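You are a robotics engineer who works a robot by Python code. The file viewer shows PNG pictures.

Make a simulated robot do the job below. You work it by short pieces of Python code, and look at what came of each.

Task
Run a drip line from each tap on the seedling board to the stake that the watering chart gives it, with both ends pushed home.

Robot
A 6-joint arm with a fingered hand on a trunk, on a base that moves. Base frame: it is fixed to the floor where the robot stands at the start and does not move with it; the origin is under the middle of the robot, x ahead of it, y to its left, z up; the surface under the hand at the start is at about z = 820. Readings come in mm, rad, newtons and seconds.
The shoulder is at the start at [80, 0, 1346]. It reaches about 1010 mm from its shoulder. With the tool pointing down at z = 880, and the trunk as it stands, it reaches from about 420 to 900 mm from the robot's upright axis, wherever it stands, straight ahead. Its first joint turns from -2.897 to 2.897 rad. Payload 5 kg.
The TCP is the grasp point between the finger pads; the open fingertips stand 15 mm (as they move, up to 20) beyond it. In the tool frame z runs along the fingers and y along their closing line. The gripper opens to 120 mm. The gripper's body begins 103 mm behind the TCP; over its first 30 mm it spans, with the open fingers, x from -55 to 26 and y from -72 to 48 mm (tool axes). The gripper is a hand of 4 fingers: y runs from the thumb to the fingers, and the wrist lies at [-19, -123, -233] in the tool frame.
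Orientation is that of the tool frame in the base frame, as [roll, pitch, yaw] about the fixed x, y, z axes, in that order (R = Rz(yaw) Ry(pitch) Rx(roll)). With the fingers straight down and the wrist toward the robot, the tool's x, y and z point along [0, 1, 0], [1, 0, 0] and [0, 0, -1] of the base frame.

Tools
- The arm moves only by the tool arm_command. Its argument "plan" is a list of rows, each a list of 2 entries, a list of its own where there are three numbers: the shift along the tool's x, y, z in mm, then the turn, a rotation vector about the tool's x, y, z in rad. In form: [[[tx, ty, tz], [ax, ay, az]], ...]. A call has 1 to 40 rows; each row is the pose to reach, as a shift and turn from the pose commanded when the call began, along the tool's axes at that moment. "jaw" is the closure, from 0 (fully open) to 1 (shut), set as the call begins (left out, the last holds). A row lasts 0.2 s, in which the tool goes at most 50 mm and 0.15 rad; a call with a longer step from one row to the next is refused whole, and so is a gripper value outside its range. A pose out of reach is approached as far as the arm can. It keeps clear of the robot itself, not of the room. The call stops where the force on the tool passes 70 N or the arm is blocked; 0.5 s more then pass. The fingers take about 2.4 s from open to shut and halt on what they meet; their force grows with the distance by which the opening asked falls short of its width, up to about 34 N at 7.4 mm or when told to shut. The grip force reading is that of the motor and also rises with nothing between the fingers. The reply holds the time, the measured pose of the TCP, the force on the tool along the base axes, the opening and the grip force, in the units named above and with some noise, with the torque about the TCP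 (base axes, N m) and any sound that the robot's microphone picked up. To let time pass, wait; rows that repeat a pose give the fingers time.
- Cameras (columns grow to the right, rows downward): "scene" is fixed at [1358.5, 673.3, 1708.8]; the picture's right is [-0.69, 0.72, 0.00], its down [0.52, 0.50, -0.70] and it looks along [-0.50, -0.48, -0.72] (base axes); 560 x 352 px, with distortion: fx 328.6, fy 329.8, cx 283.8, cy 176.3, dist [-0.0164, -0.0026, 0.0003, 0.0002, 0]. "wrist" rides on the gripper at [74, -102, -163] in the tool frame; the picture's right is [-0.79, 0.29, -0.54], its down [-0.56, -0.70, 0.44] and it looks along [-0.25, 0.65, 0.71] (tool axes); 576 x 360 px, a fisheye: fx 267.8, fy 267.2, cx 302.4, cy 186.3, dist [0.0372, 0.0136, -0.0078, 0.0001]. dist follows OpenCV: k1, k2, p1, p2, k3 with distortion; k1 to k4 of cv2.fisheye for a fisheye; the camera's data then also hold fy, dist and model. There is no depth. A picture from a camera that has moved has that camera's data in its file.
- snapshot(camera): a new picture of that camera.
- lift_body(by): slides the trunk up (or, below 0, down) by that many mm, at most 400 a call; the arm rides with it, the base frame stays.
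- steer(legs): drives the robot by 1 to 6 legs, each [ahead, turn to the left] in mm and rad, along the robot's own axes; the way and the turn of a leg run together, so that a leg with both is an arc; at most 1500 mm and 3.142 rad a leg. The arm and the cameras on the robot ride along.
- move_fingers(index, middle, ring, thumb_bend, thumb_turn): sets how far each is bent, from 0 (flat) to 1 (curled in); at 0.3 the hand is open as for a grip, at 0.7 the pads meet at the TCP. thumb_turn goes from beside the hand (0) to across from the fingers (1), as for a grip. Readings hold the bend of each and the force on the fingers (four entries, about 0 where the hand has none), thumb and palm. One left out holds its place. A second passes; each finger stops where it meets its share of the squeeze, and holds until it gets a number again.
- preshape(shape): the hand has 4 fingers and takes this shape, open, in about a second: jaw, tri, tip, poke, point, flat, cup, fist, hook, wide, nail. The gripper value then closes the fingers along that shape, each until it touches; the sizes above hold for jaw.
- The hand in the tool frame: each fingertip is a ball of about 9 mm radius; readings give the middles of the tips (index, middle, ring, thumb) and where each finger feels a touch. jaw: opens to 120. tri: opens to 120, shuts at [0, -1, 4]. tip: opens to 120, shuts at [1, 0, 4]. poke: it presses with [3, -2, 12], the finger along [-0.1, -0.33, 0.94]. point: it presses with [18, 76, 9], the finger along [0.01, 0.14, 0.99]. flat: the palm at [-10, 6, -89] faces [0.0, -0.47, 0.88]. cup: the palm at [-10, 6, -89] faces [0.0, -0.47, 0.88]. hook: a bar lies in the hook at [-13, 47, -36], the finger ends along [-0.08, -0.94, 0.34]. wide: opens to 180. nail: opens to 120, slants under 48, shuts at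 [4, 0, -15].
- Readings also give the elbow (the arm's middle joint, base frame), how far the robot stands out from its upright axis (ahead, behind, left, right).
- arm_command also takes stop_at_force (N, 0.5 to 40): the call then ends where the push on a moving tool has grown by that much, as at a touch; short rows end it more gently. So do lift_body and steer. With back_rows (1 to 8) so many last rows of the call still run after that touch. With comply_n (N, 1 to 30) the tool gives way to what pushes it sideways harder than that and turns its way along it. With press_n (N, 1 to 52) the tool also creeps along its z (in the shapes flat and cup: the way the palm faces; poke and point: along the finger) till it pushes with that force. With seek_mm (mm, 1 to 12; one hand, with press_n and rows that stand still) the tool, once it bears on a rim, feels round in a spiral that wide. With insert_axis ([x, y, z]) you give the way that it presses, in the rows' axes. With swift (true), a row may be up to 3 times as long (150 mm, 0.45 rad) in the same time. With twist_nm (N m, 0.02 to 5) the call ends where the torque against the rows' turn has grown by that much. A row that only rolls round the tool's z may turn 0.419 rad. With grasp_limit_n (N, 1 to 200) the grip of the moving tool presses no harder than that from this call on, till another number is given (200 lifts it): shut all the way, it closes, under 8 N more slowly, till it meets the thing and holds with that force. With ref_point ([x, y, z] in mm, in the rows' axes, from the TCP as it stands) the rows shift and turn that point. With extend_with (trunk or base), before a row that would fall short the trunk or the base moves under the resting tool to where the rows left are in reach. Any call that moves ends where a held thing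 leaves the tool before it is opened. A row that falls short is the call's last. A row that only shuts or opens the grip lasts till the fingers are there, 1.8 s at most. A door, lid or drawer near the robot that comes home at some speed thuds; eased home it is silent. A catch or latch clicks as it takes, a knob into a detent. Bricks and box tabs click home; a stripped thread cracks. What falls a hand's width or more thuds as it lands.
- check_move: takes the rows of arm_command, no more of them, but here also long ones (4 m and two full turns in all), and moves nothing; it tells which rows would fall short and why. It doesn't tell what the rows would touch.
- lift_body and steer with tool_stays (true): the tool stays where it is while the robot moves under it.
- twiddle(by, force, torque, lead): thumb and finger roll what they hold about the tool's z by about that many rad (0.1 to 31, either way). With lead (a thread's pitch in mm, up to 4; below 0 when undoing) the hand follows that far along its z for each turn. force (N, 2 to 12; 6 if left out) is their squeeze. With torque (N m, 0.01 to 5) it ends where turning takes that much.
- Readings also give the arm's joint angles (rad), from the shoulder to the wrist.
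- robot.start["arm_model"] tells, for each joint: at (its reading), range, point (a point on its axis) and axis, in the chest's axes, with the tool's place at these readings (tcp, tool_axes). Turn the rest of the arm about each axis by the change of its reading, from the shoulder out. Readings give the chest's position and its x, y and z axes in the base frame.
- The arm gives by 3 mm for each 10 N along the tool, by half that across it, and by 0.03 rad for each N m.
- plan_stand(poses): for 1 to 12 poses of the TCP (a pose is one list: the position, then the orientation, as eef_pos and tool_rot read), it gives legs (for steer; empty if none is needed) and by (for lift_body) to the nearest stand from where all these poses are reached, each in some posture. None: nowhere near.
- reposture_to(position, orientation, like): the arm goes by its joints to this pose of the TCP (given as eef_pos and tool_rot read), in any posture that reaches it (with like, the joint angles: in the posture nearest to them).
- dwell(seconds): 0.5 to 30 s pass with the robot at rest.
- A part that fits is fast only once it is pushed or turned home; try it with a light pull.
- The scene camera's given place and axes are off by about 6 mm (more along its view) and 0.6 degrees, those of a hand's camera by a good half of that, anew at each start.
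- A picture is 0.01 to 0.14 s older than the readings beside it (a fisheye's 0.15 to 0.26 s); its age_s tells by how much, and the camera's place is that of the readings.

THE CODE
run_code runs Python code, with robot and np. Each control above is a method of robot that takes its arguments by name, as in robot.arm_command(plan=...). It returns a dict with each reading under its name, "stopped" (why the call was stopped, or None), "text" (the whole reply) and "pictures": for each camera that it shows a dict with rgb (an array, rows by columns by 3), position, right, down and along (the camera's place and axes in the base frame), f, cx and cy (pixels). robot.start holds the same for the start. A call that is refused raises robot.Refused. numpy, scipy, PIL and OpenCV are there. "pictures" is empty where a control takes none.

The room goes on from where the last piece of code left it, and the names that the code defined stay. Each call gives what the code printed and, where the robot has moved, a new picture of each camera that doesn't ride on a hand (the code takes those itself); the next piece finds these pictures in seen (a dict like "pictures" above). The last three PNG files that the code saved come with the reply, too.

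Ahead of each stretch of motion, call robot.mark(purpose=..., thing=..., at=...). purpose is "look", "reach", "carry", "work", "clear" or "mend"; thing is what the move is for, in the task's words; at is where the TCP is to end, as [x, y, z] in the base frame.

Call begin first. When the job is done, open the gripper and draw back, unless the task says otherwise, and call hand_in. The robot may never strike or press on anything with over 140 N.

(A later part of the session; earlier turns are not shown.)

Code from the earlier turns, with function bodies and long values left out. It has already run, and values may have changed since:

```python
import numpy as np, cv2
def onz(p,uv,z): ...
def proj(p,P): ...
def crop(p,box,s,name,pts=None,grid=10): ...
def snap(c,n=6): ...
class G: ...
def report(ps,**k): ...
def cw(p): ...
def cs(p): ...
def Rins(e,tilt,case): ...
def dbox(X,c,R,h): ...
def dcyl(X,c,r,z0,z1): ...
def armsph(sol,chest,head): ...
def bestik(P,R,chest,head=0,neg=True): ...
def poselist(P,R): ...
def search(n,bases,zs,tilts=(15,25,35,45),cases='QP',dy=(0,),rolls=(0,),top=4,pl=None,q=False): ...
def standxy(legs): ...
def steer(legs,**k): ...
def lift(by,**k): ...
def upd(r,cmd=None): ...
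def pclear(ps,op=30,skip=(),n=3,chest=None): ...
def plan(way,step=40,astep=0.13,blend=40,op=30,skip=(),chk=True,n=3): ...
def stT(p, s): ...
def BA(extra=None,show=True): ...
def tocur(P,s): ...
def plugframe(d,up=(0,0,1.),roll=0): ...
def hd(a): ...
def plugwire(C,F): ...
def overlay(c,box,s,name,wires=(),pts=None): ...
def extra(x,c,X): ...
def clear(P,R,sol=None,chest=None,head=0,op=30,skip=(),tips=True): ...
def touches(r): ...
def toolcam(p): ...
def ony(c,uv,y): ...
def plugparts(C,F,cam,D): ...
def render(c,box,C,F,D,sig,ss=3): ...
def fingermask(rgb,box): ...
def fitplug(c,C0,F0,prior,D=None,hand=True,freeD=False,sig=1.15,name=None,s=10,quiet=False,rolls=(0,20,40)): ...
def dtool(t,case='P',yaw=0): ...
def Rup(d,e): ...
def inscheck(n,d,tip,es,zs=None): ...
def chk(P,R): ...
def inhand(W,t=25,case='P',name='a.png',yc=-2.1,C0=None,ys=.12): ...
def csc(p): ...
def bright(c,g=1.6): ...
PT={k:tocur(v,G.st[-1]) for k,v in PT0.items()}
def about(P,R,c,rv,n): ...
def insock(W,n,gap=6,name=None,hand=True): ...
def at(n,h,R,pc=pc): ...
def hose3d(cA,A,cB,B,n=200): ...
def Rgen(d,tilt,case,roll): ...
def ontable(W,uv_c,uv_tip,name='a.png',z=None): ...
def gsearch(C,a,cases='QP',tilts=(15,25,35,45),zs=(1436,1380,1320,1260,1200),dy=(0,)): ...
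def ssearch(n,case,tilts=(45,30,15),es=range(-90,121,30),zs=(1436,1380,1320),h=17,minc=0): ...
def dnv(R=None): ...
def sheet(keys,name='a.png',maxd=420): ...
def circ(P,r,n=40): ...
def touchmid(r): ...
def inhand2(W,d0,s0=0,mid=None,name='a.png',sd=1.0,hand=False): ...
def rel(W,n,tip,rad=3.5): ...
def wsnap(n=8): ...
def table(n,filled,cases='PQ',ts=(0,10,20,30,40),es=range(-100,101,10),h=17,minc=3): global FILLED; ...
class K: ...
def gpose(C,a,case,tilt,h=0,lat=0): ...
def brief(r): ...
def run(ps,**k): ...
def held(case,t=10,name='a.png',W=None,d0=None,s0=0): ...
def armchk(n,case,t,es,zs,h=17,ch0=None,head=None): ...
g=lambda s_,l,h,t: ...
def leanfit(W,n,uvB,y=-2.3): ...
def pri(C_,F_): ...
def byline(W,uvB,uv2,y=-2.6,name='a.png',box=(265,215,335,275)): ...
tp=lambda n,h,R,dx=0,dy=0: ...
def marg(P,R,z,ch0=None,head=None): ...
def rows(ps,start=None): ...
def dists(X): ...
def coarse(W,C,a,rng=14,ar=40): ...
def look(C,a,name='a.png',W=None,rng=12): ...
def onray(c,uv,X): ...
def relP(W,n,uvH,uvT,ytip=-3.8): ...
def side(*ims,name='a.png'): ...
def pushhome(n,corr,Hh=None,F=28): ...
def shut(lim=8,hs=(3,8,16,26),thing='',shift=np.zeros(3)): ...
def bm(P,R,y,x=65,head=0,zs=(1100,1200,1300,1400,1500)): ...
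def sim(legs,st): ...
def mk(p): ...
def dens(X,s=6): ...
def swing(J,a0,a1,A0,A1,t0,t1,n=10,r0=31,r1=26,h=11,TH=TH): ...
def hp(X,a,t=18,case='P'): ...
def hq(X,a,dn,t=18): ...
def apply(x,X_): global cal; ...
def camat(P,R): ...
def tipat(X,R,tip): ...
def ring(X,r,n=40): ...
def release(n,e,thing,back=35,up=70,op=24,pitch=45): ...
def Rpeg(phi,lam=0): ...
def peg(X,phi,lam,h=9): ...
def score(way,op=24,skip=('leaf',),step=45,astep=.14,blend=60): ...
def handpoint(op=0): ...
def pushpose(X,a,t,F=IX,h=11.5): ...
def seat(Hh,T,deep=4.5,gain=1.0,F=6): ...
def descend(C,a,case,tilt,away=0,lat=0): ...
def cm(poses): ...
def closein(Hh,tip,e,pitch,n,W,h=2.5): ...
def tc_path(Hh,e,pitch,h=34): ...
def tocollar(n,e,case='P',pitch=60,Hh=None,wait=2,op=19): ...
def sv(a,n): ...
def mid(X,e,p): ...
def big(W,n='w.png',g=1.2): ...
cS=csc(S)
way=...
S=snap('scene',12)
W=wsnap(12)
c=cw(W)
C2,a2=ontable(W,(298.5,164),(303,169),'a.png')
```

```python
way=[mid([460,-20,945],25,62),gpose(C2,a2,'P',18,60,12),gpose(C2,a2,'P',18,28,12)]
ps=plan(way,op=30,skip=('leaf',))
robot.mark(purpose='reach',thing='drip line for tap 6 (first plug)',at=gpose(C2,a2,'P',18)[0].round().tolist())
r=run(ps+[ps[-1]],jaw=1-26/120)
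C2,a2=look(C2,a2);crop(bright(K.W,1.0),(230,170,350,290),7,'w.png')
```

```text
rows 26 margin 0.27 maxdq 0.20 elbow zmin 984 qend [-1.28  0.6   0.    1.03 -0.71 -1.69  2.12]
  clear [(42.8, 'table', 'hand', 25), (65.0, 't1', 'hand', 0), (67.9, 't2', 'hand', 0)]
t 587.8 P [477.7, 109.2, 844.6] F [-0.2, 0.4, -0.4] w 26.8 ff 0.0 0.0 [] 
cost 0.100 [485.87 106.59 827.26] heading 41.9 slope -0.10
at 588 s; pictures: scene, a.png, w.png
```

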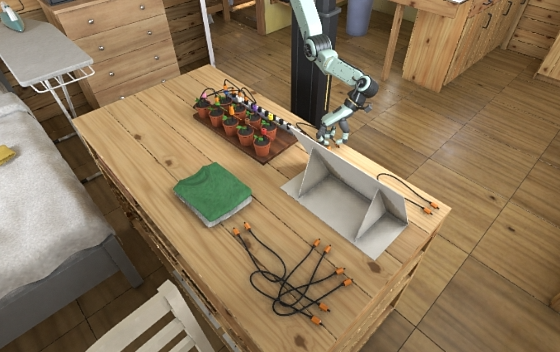

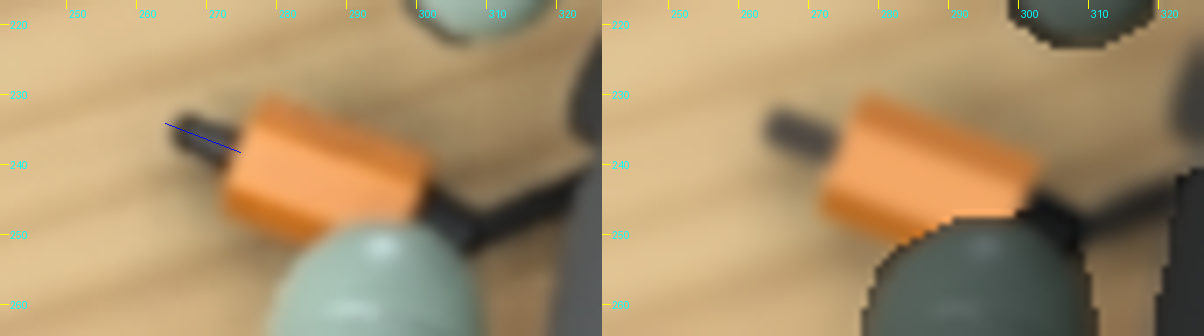

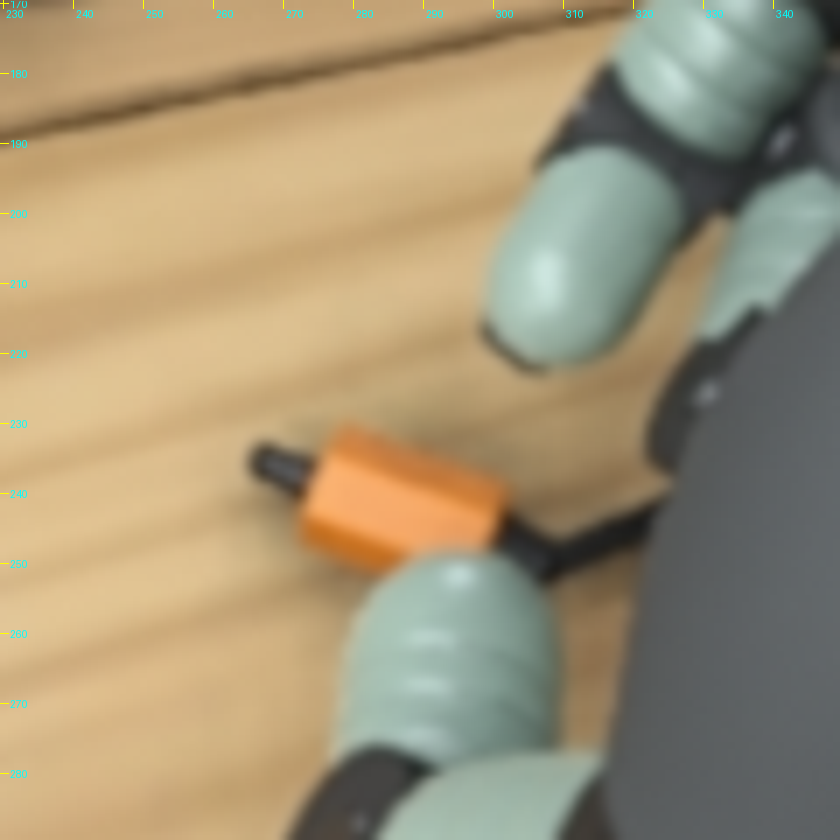

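```python
descend(C2,a2,'P',18,lat=3)
```

```text
t 590.3 P [482.6, 109.2, 814.9] F [-0.8, 0.4, 1.8] w 26.8 ff 0.0 1.7 ['touch: [-, -, -, [-2.3, -16.3, -6.8]]'] stopped in row 8: the force on the tool changed by as much as was aske
touch [None, None, None, array([468.6, 118.5, 820.7])] dz -0.2
at 590 s; pictures: scene, w.png
```

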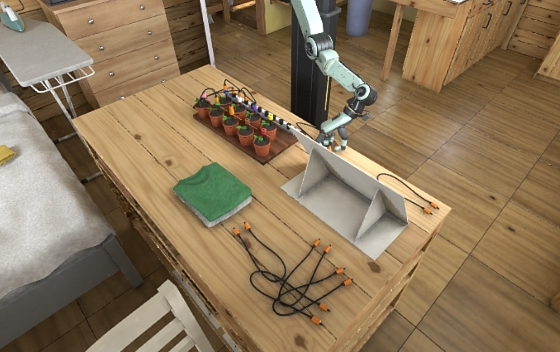

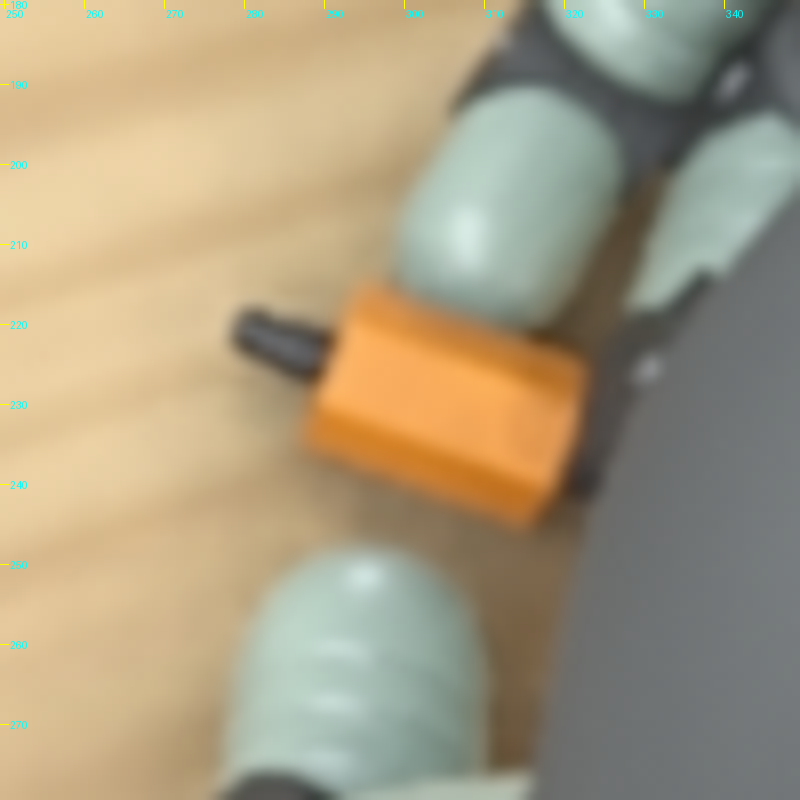

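```python
r=shut(8,(3,8,16,30),'drip line for tap 6 (first plug)',shift=-4*hd(a2+90))
W=wsnap(10);K.W=W;crop(bright(W,1.1),(260,200,340,275),11,'w.png');print(r.get('touch'));held('P',18,W=W)
```

```text
t 591.0 P [485.6, 106.0, 814.0] F [-1.1, 0.1, 2.6] w 26.8 ff 0.0 2.8 ['mean force: [-0.84, 0.32, 2.56]', 'touch: [-, -, -, [-2.0, -17.5, -6.9]]'] 
t 592.5 P [486.3, 105.1, 812.5] F [-0.6, 1.2, 1.8] w 11.0 ff 4.4 6.0 ['mean force: [-0.09, 0.61, 1.87]', 'touch: [[3.1, 4.7, -16.3], -, -, [3.5, -10.1, -13.0]]'] 
t 593.8 P [485.7, 103.8, 843.0] F [-0.3, -0.3, -0.6] w 7.8 ff 3.0 2.9 ['touch: [[4.1, 5.0, -13.9], -, -, [3.1, -9.9, -14.2]]'] 
[[4.1, 5.0, -13.9], None, None, [3.1, -9.9, -14.2]]
cost 0.110 C [ 1.49 -1.37 -9.23] d [ 0.94 -0.17  0.3 ] tilt 17.7 yaw -9.7 tip [20.74 -4.83 -3.11] pinch along 3.0 off [ 0.44 -0.53 -1.67]
at 594 s; pictures: scene, w.png, a.png
```

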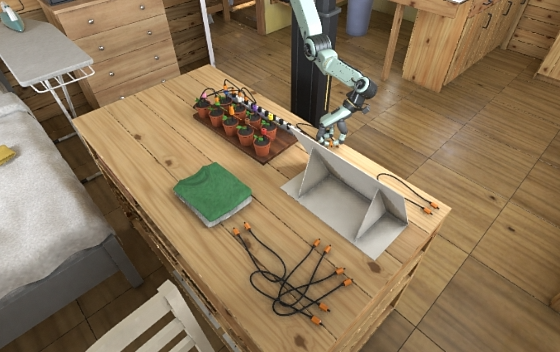

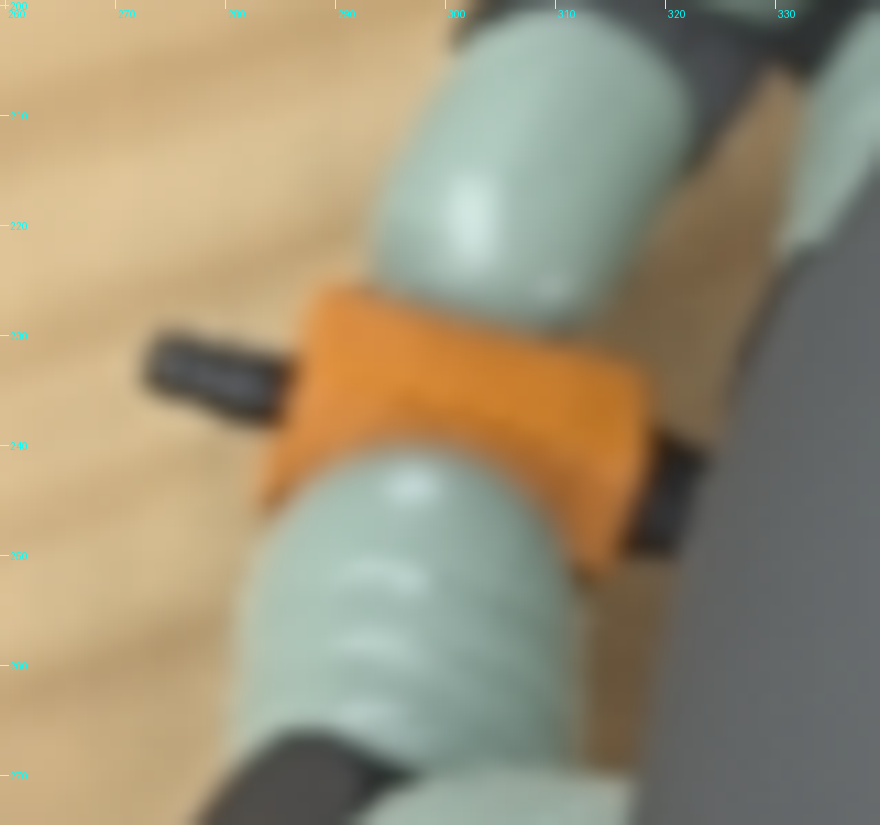

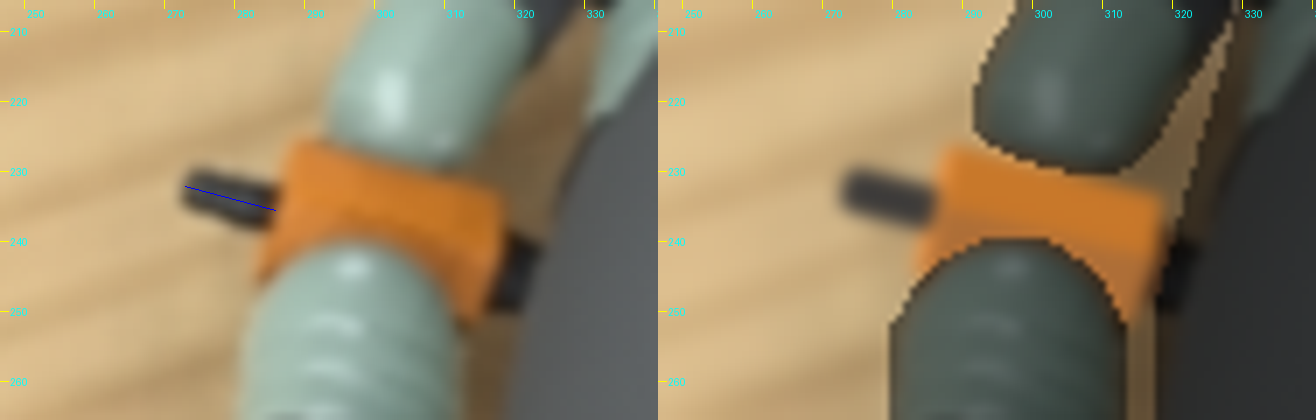

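```python
byline(W,(286,235),(272.5,232),y=-2.6,name='a.png')
print(K.tip)
tip=K.tip.copy()
Hh=PT['t6']
for e,pitch in((-47,18),(-47,24),(-52,22),(-42,22)):
    way=[hq([482,70,905],55,30),hq([478,-50,955],95,65),hq([495,-220,955],e+175,88),tipat(Hh+[-4,6,28],Rins(e,pitch,'P'),tip),tipat(Hh+[0,0,17],Rins(e,pitch,'P'),tip)]
    m,cl,ps=score(way,10,('leaf','t6'));print(e,pitch,m,cl,len(ps),cm(ps[:40]),cm([ps[-1],(ps[-1][0]-[0,0,25],ps[-1][1])]))
```

```text
C [20.4 -2.6  1.1] tilt 37.9 tip [36.6 -2.6 13.7] len 10.4
[36.6  -2.6  13.74]
-47 18 -0.04 (42.6, 'h_C', 'hand', 18) 19 row 7, 8, 9, 10, 11 (row 7: joint 5 at its end (1 is at the shoulder); short by 15.0 mm and  ok
-47 24 -0.04 (34.5, 'h_C', 'hand', 18) 19 row 7, 8, 9, 10, 11 (row 7: joint 5 at its end (1 is at the shoulder); short by 16.0 mm and  ok
-52 22 -0.04 (33.2, 'h_C', 'hand', 18) 19 row 7, 8, 9, 10, 11, 12 (row 7: joint 5 at its end (1 is at the shoulder); short by 11.0 mm  ok
-42 22 -0.04 (40.8, 'h_D', 'hand', 19) 20 row 7, 8, 9, 10, 11 (row 7: joint 5 at its end (1 is at the shoulder); short by 12.0 mm and  row 2 (row 2: the arm would meet the robot's body; short by 20.0 mm and 0.017 rad; the last
at 594 s; pictures: scene, a.png
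```

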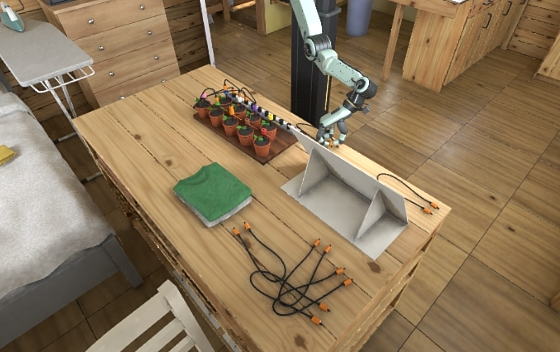

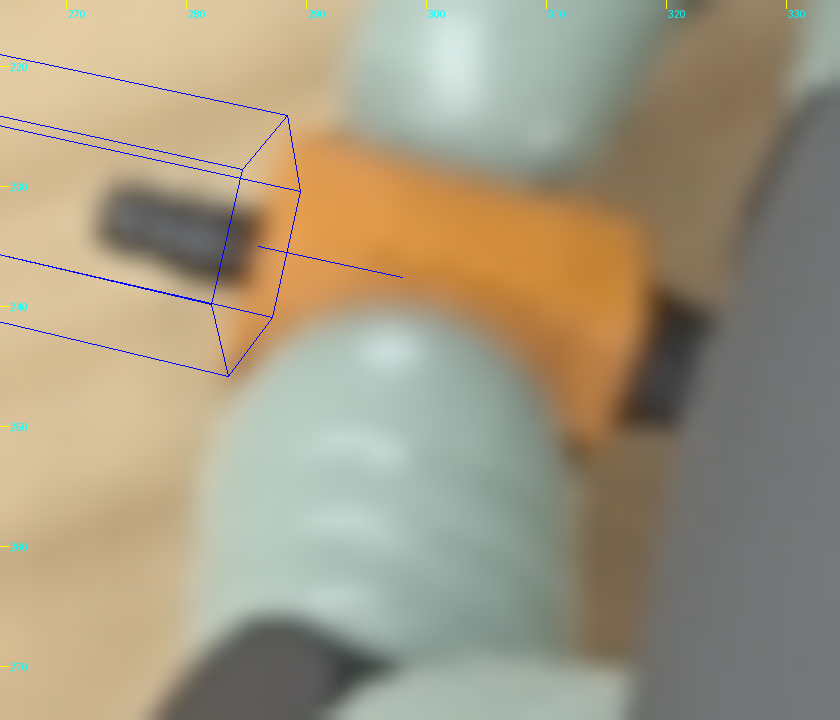

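```python
byline(W,(316.5,242.8),(272.5,232),y=-2.6,name='a.png')
tip=np.array([21.5,-3.3,-1.5])
best=[]
for w1 in((55,25),(70,20),(80,30)):
 for w2 in((100,45),(115,50),(125,55),(130,70)):
  for e,pitch in((-49,24),):
    way=[hq([482,70,905],*w1),hq([478,-50,955],*w2),hq([495,-220,955],e+180,82),tipat(Hh+[-4,6,28],Rins(e,pitch,'P'),tip),tipat(Hh+[0,0,17],Rins(e,pitch,'P'),tip)]
    m,cl,ps=score(way,10,('leaf','t6'));print(w1,w2,m,cl,len(ps),cm(ps[:40])[:60])
```

```text
C [  2.   -2.6 -11.7] tilt 34.8 tip [18.8 -2.6 -0. ] len 32.9
(55, 25) (100, 45) 0.04 (23.8, 'h_C', 'hand', 18) 19 ok
(55, 25) (115, 50) 0.06 (23.8, 'h_C', 'hand', 19) 20 ok
(55, 25) (125, 55) 0.06 (23.8, 'h_C', 'hand', 20) 21 ok
(55, 25) (130, 70) 0.06 (23.8, 'h_C', 'hand', 21) 22 ok
(70, 20) (100, 45) 0.1 (23.8, 'h_C', 'hand', 18) 19 ok
(70, 20) (115, 50) 0.18 (23.8, 'h_C', 'hand', 18) 19 ok
(70, 20) (125, 55) 0.19 (23.8, 'h_C', 'hand', 19) 20 ok
(70, 20) (130, 70) 0.18 (23.8, 'h_C', 'hand', 20) 21 ok
(80, 30) (100, 45) 0.11 (23.8, 'h_C', 'hand', 18) 19 ok
(80, 30) (115, 50) 0.18 (23.8, 'h_C', 'hand', 18) 19 ok
(80, 30) (125, 55) 0.19 (23.8, 'h_C', 'hand', 19) 20 ok
(80, 30) (130, 70) 0.19 (23.8, 'h_C', 'hand', 21) 22 ok
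at 594 s; pictures: scene, a.png
```

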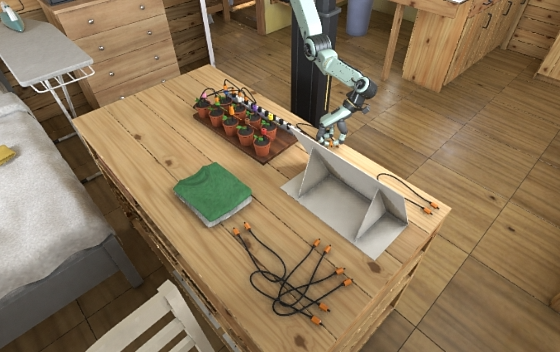

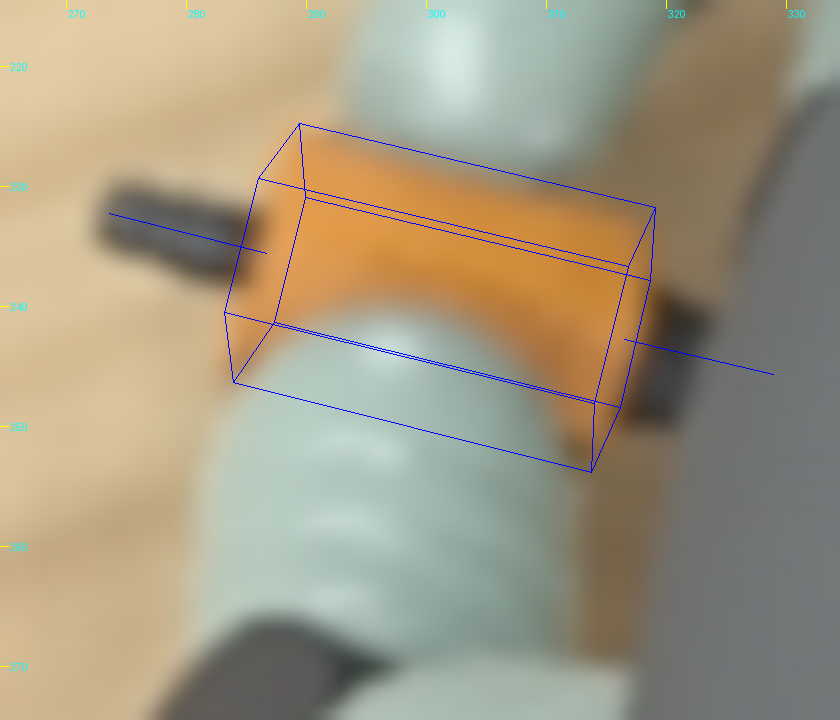

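```python
e,pitch=-49,26;tip=np.array([19.8,-3.3,-1.2])
way=[hq([482,70,905],70,20),hq([478,-50,955],115,50),hq([495,-220,955],e+180,82),tipat(Hh+[-4,6,28],Rins(e,pitch,'P'),tip),tipat(Hh+[0,0,17],Rins(e,pitch,'P'),tip)]
m,cl,ps=score(way,10,('leaf','t6'),step=36,astep=.12);print(m,cl,len(ps),cm(ps))
robot.mark(purpose='carry',thing='drip line plug to tap 6',at=ps[-1][0].round().tolist())
r=run(ps+[ps[-1]])
W=wsnap(12);K.W=W;crop(bright(W,1.5),(230,190,340,280),9,'w.png');print('pred hole',proj(cw(W),Hh).round(1),r.get('touch'))
S=snap('scene',12);crop(csc(S),(220,60,350,165),9,'s.png')
```

```text
0.18 (22.6, 'h_C', 'hand', 21) 22 ok
t 598.8 P [533.0, -317.5, 915.1] F [-1.1, -0.2, -0.3] w 6.3 ff 4.4 4.9 ['touch: [[3.9, 3.8, -13.3], -, -, [3.3, -10.1, -14.7]]'] 
pred hole [251.7 224.2] [[3.9, 3.8, -13.3], None, None, [3.3, -10.1, -14.7]]
at 599 s; pictures: scene, w.png, s.png
```

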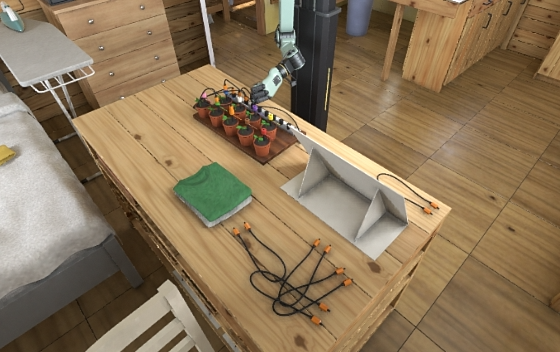

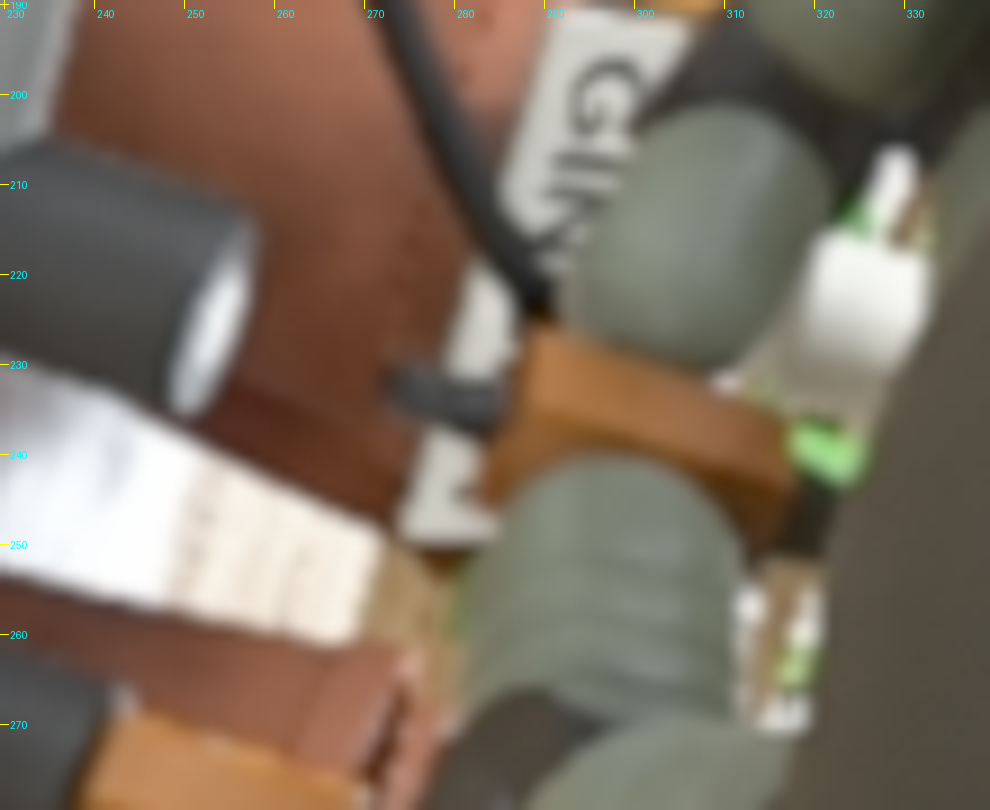

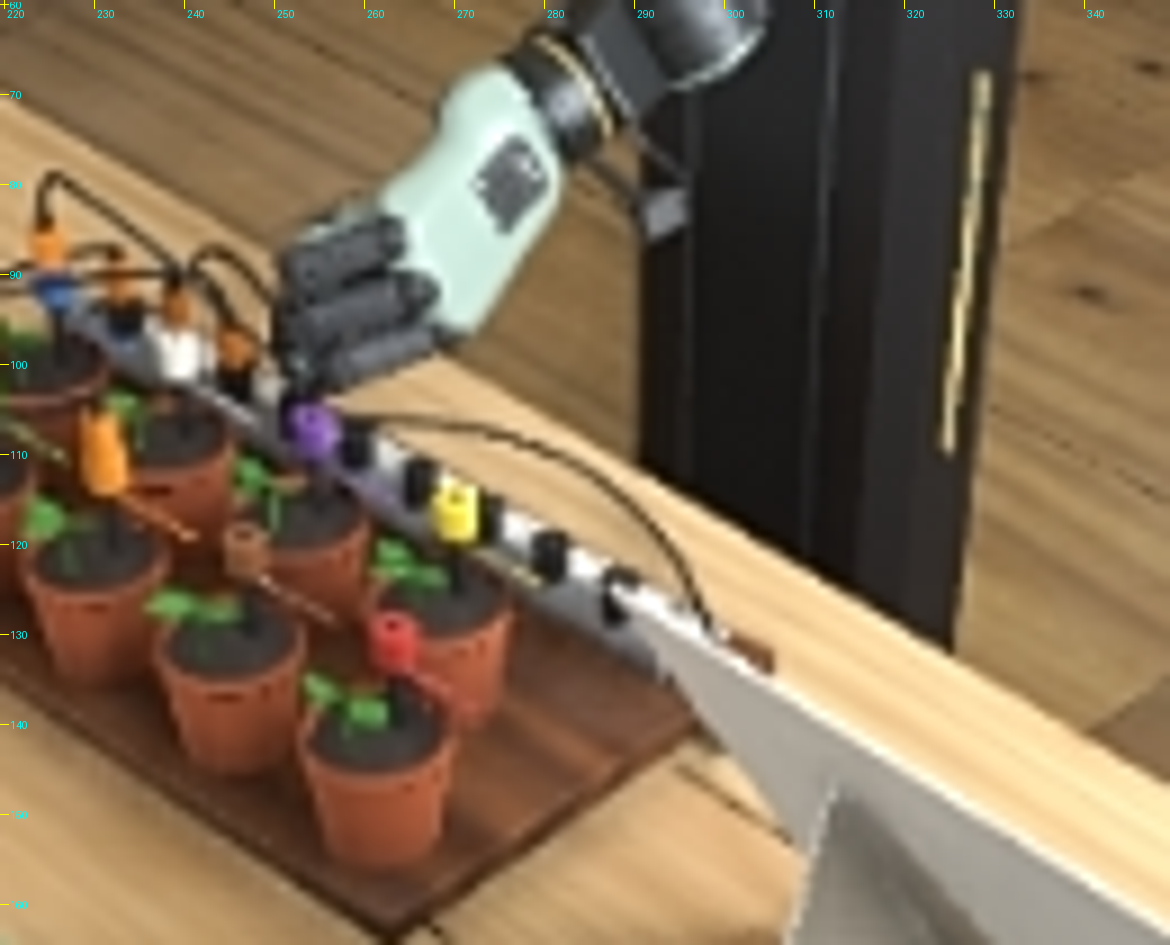

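```python
Hh,T,tip=relP(W,'t6',(253.2,225),(272.3,232.3),-3.1)
byline(W,(316,243.3),(272.3,232.3),y=-3.1,name='a.png')
W=closein(Hh,tip,e,27,'t6',W)
```

```text
tip tool [20.1 -3.1  0.4] hole-PT [ 0.2 -0.3  1.2] tip-hole [ 1.1 -1.  14.8] view [ 0.92 -0.32 -0.22]
C [  2.3  -3.1 -11.7] tilt 34.2 tip [19.2 -3.1 -0.2] len 32.6
rows 3 margin 0.46 maxdq 0.02 elbow zmin 993 qend [-0.89 -0.31  0.    2.09 -1.05 -1.16 -0.13]
  clear [(16.6, 'labels', 'hand', 1), (21.3, 't5', 'hand', 1), (24.5, 'h_C', 'hand', 0)]
t 599.6 P [534.8, -317.1, 901.7] F [-0.3, 0.1, 0.9] w 6.3 ff 4.5 5.0 ['touch: [[4.1, 3.6, -12.9], -, -, [2.5, -9.2, -14.3]]'] 
pred hole [269.  232.1]
at 600 s; pictures: scene, a.png, w.png
```

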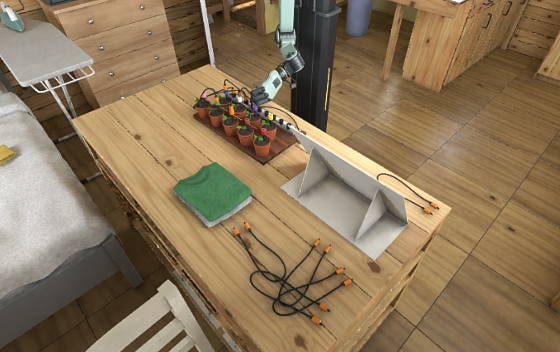

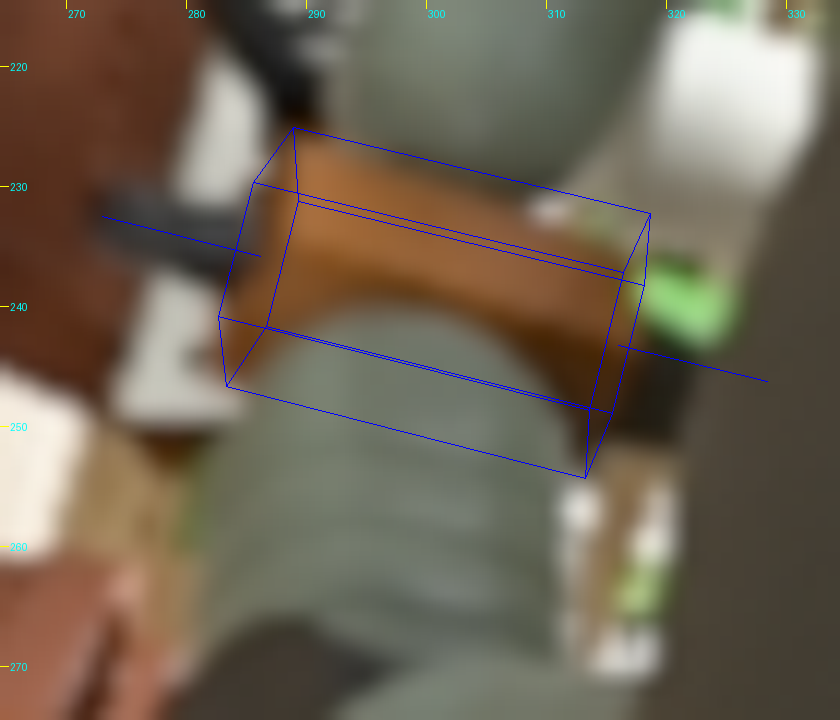

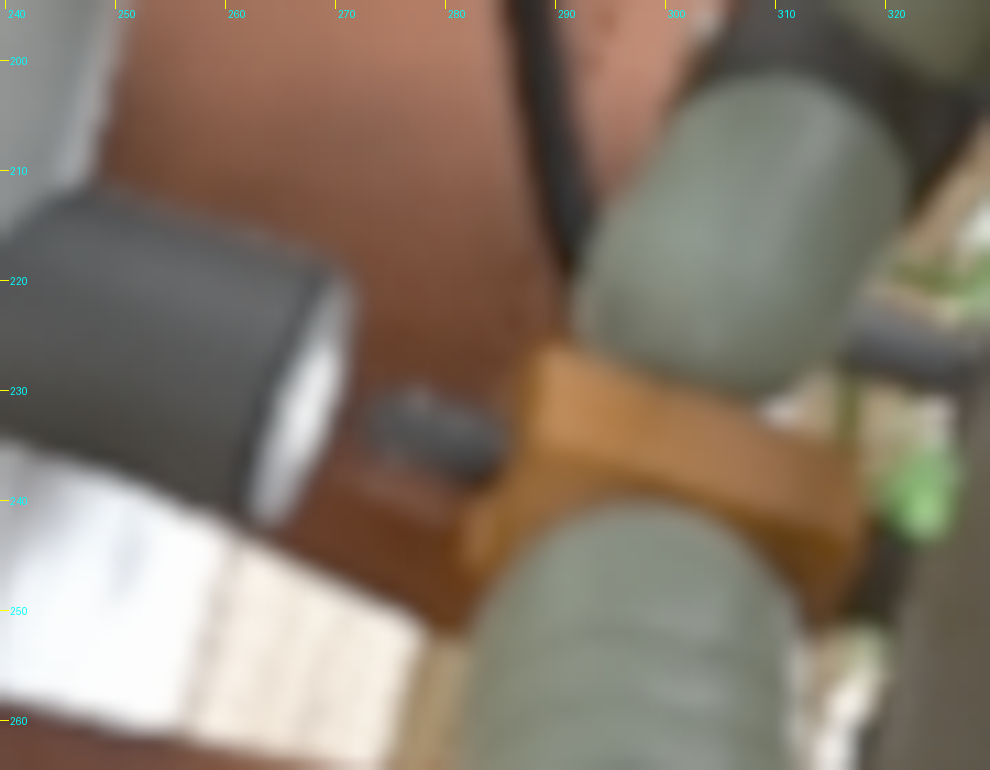

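```python
Hh,T,tip=relP(W,'t6',(267.3,230.5),(272.7,232.6),-3.1)
W=seat(Hh,T,gain=.7)
```

```text
tip tool [19.7 -3.1  0.5] hole-PT [ 0.1  0.5 -0.3] tip-hole [ 2.6 -1.1  3.8] view [ 0.93 -0.32 -0.17]
t 601.0 P [532.7, -315.2, 894.6] F [0.4, 0.2, 2.9] w 5.2 ff 7.6 8.5 ['touch: [[0.6, 3.5, -8.1], -, -, [-0.7, -9.2, -8.5]]'] 
pred hole [275.1 234.9]
at 601 s; pictures: scene, w.png
```

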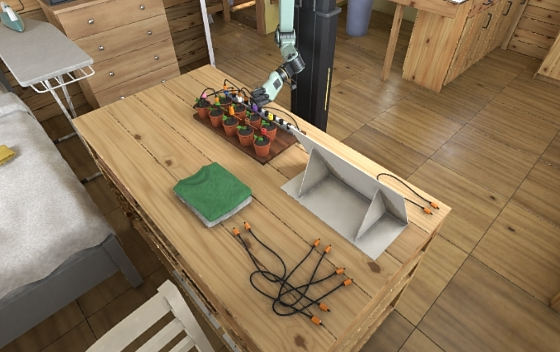

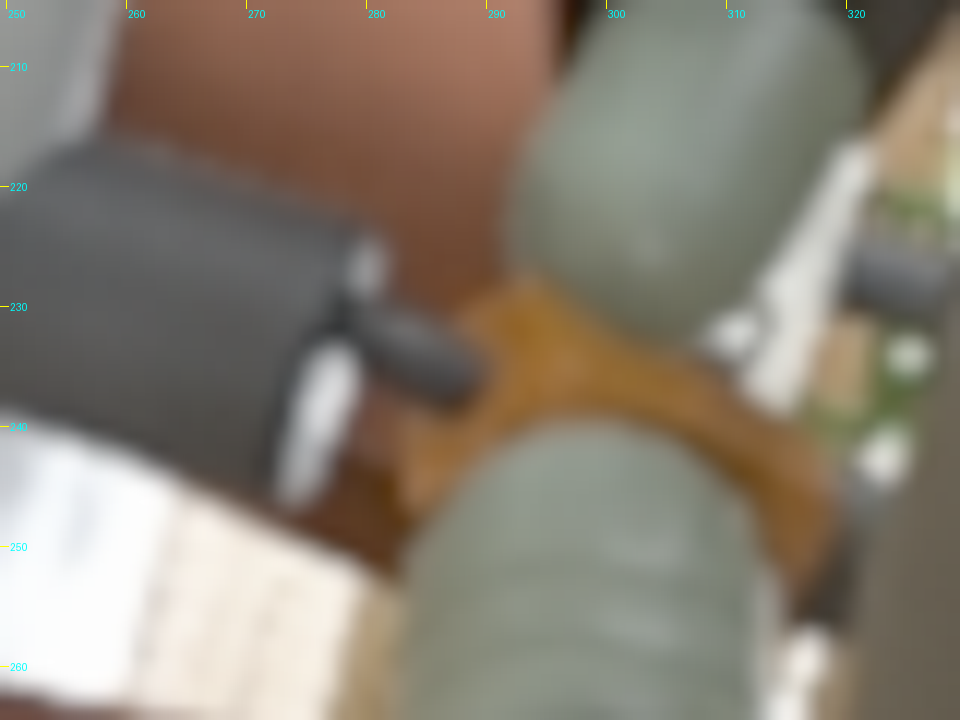

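```python
W=wsnap(16);K.W=W;crop(bright(W,2.0),(262,215,325,262),16,'w.png')
print(G.r['touch'],G.r['fingertips'])
for t0 in(0,15,-10):
    inhand2(W,dtool(t0,'P'),0,np.array([0.5,-2.8,-8.3]),'a.png',sd=1.5,hand=True)
c=cw(W);print('Hh',Hh,'hole in tool',(W['R'].T@(Hh-W['P'])).round(1))
Hn=onray(c,(276.3,236.2),PT['t6']);print((W['R'].T@(Hn-W['P'])).round(1))
Tz=onz(c,(278.6,230.8),Hn[2]+1.5);print('tip on top plane',(Tz-Hn).round(1),(W['R'].T@(Tz-W['P'])).round(1))
```

```text
[[0.6, 3.5, -8.1], None, None, [-0.7, -9.2, -8.5]] [[5.5, 10.5, -13.3], [-10.4, -2.8, -67.0], [-32.5, -5.0, -75.8], [1.7, -16.0, -15.8]]
cost 0.141 C [-1.25 -2.5  -6.37] d [ 0.99 -0.1  -0.06] tilt -3.4 yaw -5.6 tip [19.12 -4.51 -7.59] pinch along 1.9 off [-0.12 -0.11 -1.81]
cost 0.143 C [-1.43 -2.28 -5.95] d [ 0.99 -0.09 -0.05] tilt -3.2 yaw -5.3 tip [18.95 -4.19 -7.08] pinch along 2.1 off [-0.15 -0.32 -2.23]
cost 0.143 C [-1.43 -2.28 -5.97] d [ 0.99 -0.09 -0.05] tilt -3.1 yaw -5.4 tip [18.95 -4.21 -7.06] pinch along 2.1 off [-0.15 -0.32 -2.22]
Hh [ 525.12 -312.03  880.53] hole in tool [17.4 -3.6  0.5]
[16.2 -4.1  0.4]
tip on top plane [-6.5  6.6  1.5] [19.1 -4.7 -8.6]
at 601 s; pictures: w.png, a.png
```

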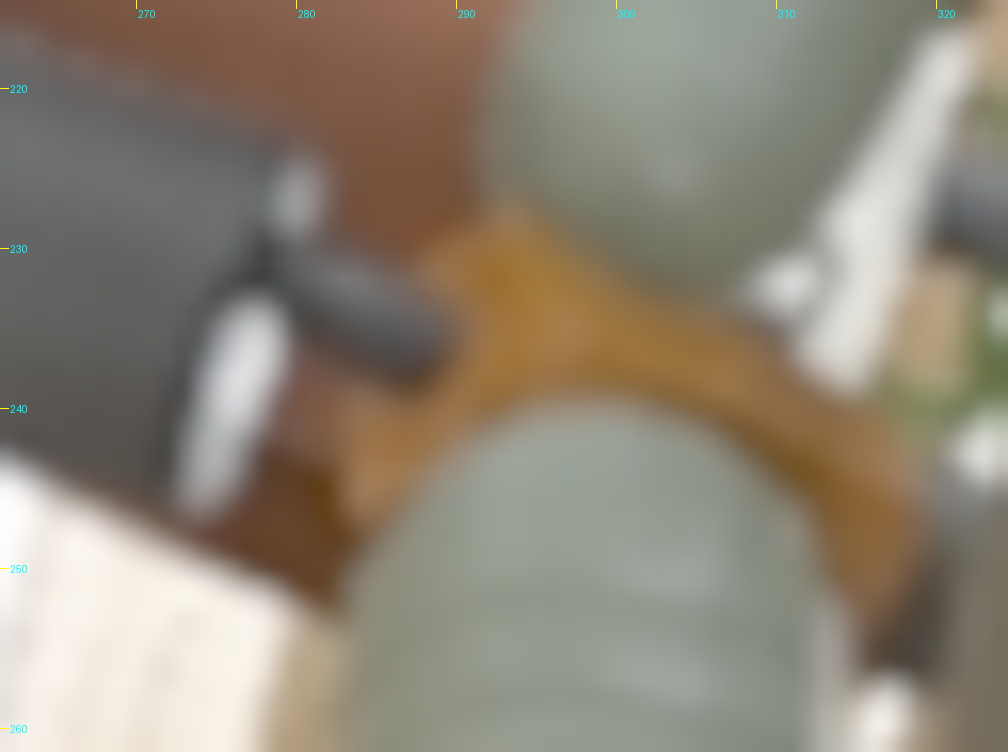

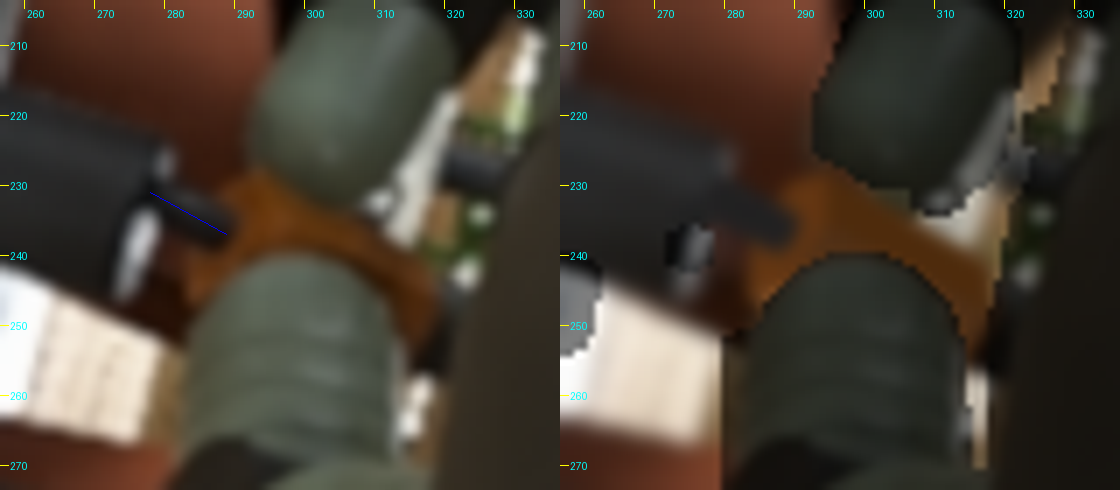

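```python
tip=np.array([19.1,-4.4,-7.6]);Hh=Hn.copy()
for e_ in(-49,-53):
  for p in(0,5,10,15):
    R=Rins(e_,p,'P');P=tipat(Hh+[0,0,-4],R,tip)[0];s=bestik(P,R,G.chest,G.head)
    print(e_,p,round(s[1],2),clear(P,R,s,G.chest,G.head,10,('leaf','t6'),tips=False)[:3],cm([(P+[0,0,8],R),(P,R),(P-[0,0,4],R)])[:50])
```

```text
-49 0 0.79 [(-1.3, 't4', 'hand'), (3.5, 't5', 'hand'), (10.9, 'labels', 'hand')] ok
-49 5 0.76 [(3.6, 't4', 'hand'), (5.7, 't5', 'hand'), (9.9, 'labels', 'hand')] ok
-49 10 0.69 [(8.0, 't5', 'hand'), (8.8, 'labels', 'hand'), (8.8, 't4', 'hand')] ok
-49 15 0.63 [(7.8, 'labels', 'hand'), (10.1, 't5', 'hand'), (14.0, 't4', 'hand')] ok
-53 0 0.71 [(-3.4, 't4', 'hand'), (5.5, 't5', 'hand'), (6.7, 'labels', 'hand')] ok
-53 5 0.73 [(2.7, 't4', 'hand'), (6.3, 'labels', 'hand'), (7.6, 't5', 'hand')] ok
-53 10 0.73 [(6.5, 'labels', 'hand'), (8.6, 't4', 'hand'), (9.8, 't5', 'hand')] ok
-53 15 0.67 [(5.8, 'labels', 'hand'), (12.0, 't5', 'hand'), (14.0, 't4', 'hand')] ok
at 601 s; pictures: scene
```

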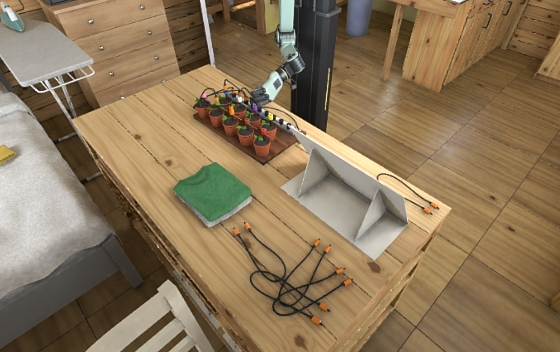

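```python
G.cP,G.cR=W['P'].copy(),W['R'].copy()
X0=W['P']+W['R']@tip
ps=[tipat(X0+[0,0,3],G.cR,tip),tipat(X0+[0,0,5],Rins(e,22,'P'),tip),tipat((X0+Hh)/2+[0,0,6],Rins(e,15,'P'),tip),tipat(Hh+[0,0,4.5],Rins(e,8,'P'),tip)];ps.append(ps[-1])
print(report(ps),cm(ps))
robot.mark(purpose='mend',thing='plug into tap 6',at=ps[-1][0].round().tolist())
r=run(ps);W=wsnap(16);K.W=W;crop(bright(W,2.0),(255,212,325,262),14,'w.png')
T_=np.array([r['touch'][0],r['touch'][3]]);print(T_)
C_,d_,tip=inhand2(W,dtool(0,'P'),0,T_.mean(0)+[0,0,1.5],'a.png',sd=1.5,hand=True);print('pred hole',proj(cw(W),Hh).round(1))
```

```text
rows 5 margin 0.49 maxdq 0.14 elbow zmin 991 qend [-0.99 -0.29  0.    1.87 -1.45 -1.19  0.03]
True ok
t 602.5 P [535.9, -318.4, 902.5] F [-0.3, 0.0, 0.1] w 4.5 ff 5.1 5.3 ['touch: [[3.2, 4.1, -7.8], -, -, [2.9, -9.2, -10.4]]'] 
[[  3.2   4.1  -7.8]
 [  2.9  -9.2 -10.4]]
cost 0.201 C [ 2.39 -2.72 -6.76] d [ 1.   -0.06  0.04] tilt 2.5 yaw -3.6 tip [22.83 -3.99 -5.86] pinch along 0.6 off [ 0.05  0.21 -0.86]
pred hole [274.3 227.6]
at 602 s; pictures: scene, w.png, a.png
```

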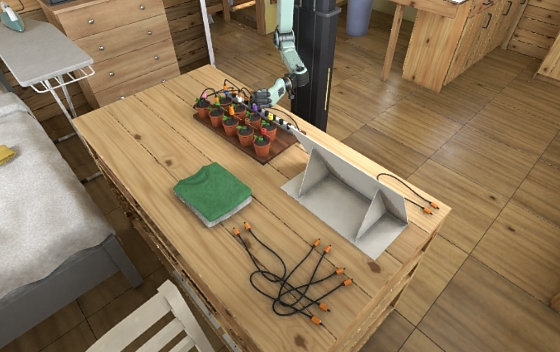

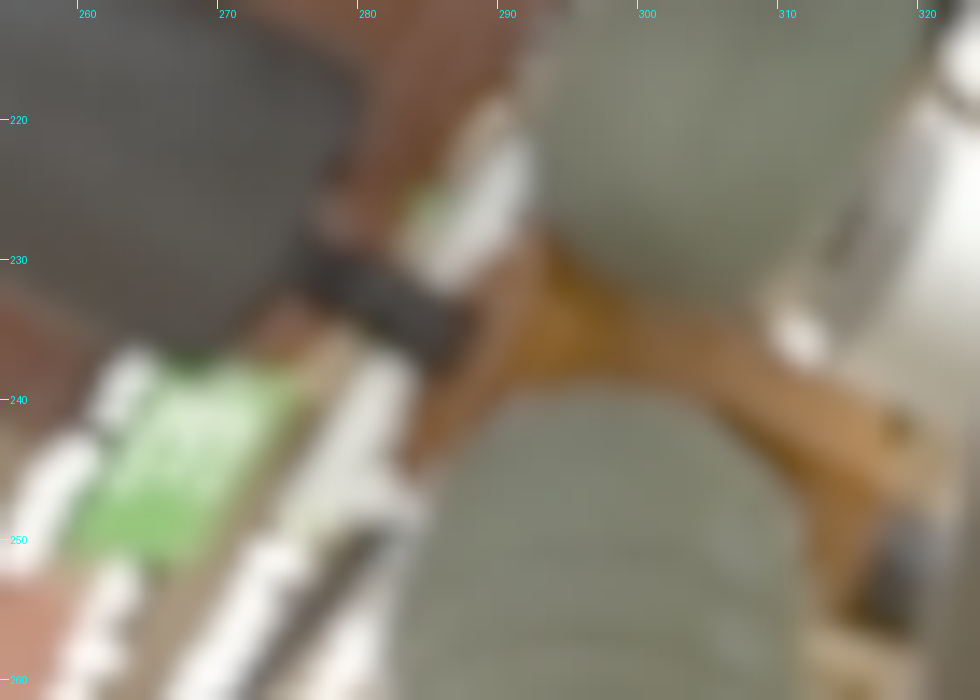

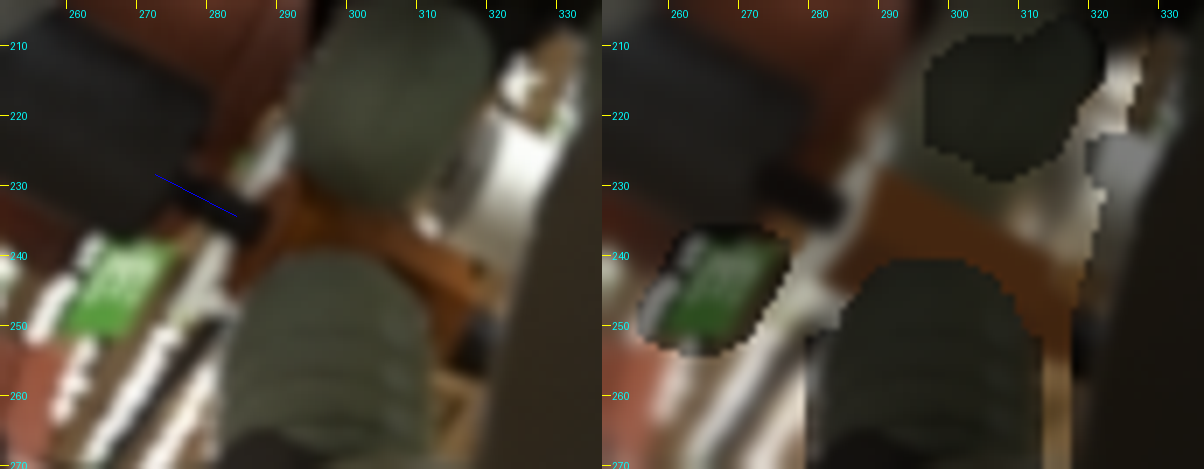

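```python
for y in(-3.2,-4.0,-4.8): Hq,T,tip=relP(W,'t6',(275.2,227.0),(276.0,230.3),y)
print((Hh-PT['t6']).round(1))
byline(W,(317.5,251),(276,230.3),y=-3.3,name='a.png',box=(260,212,330,267))
```

```text
tip tool [19.8 -3.2 -4.8] hole-PT [0.  0.6 1.2] tip-hole [ 2.1 -2.6  2. ] view [ 0.94 -0.31  0.13]
tip tool [20.2 -4.  -6.1] hole-PT [0.  0.6 1.2] tip-hole [ 0.7 -2.1  1.8] view [ 0.94 -0.31  0.13]
tip tool [20.6 -4.8 -7.5] hole-PT [0.  0.6 1.2] tip-hole [-0.8 -1.6  1.5] view [ 0.94 -0.31  0.13]
[ 0.1 -0.1  0.8]
C [-2.9 -3.3 -8.8] tilt 9.4 tip [17.3 -3.3 -5.4] len 34.0
at 602 s; pictures: a.png
```

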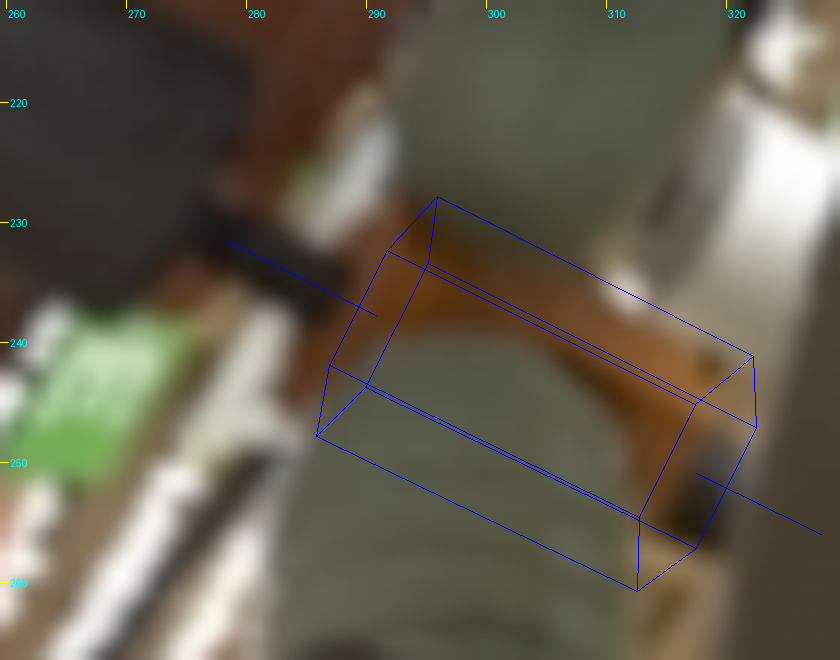

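```python
Hq,T,tip=relP(W,'t6',(275.0,227.2),(276.0,230.3),-4.2)
P=G.cP+[*(Hq-T)[:2],0];R=G.cR
r=run([(P+[0,0,z],R) for z in(0.3,-.8,-2,-3.2,-4.4,-5.6)],stop_at_force=2.5)
W=wsnap(12);K.W=W;crop(bright(W,2.0),(255,212,325,262),14,'w.png');print('pred hole',proj(cw(W),Hq).round(1))
```

```text
tip tool [20.3 -4.2 -6.5] hole-PT [-0.   0.4  1.1] tip-hole [ 0.3 -1.8  1.8] view [ 0.94 -0.31  0.13]
t 604.2 P [534.5, -314.7, 898.5] F [0.5, 0.2, 0.4] w 4.3 ff 7.5 7.9 ['touch: [[1.8, 3.4, -7.9], -, -, [-0.1, -8.9, -8.6]]'] stopped in row 6: the force on the tool changed by as much as was aske
pred hole [281.9 230.6]
at 604 s; pictures: scene, w.png
```

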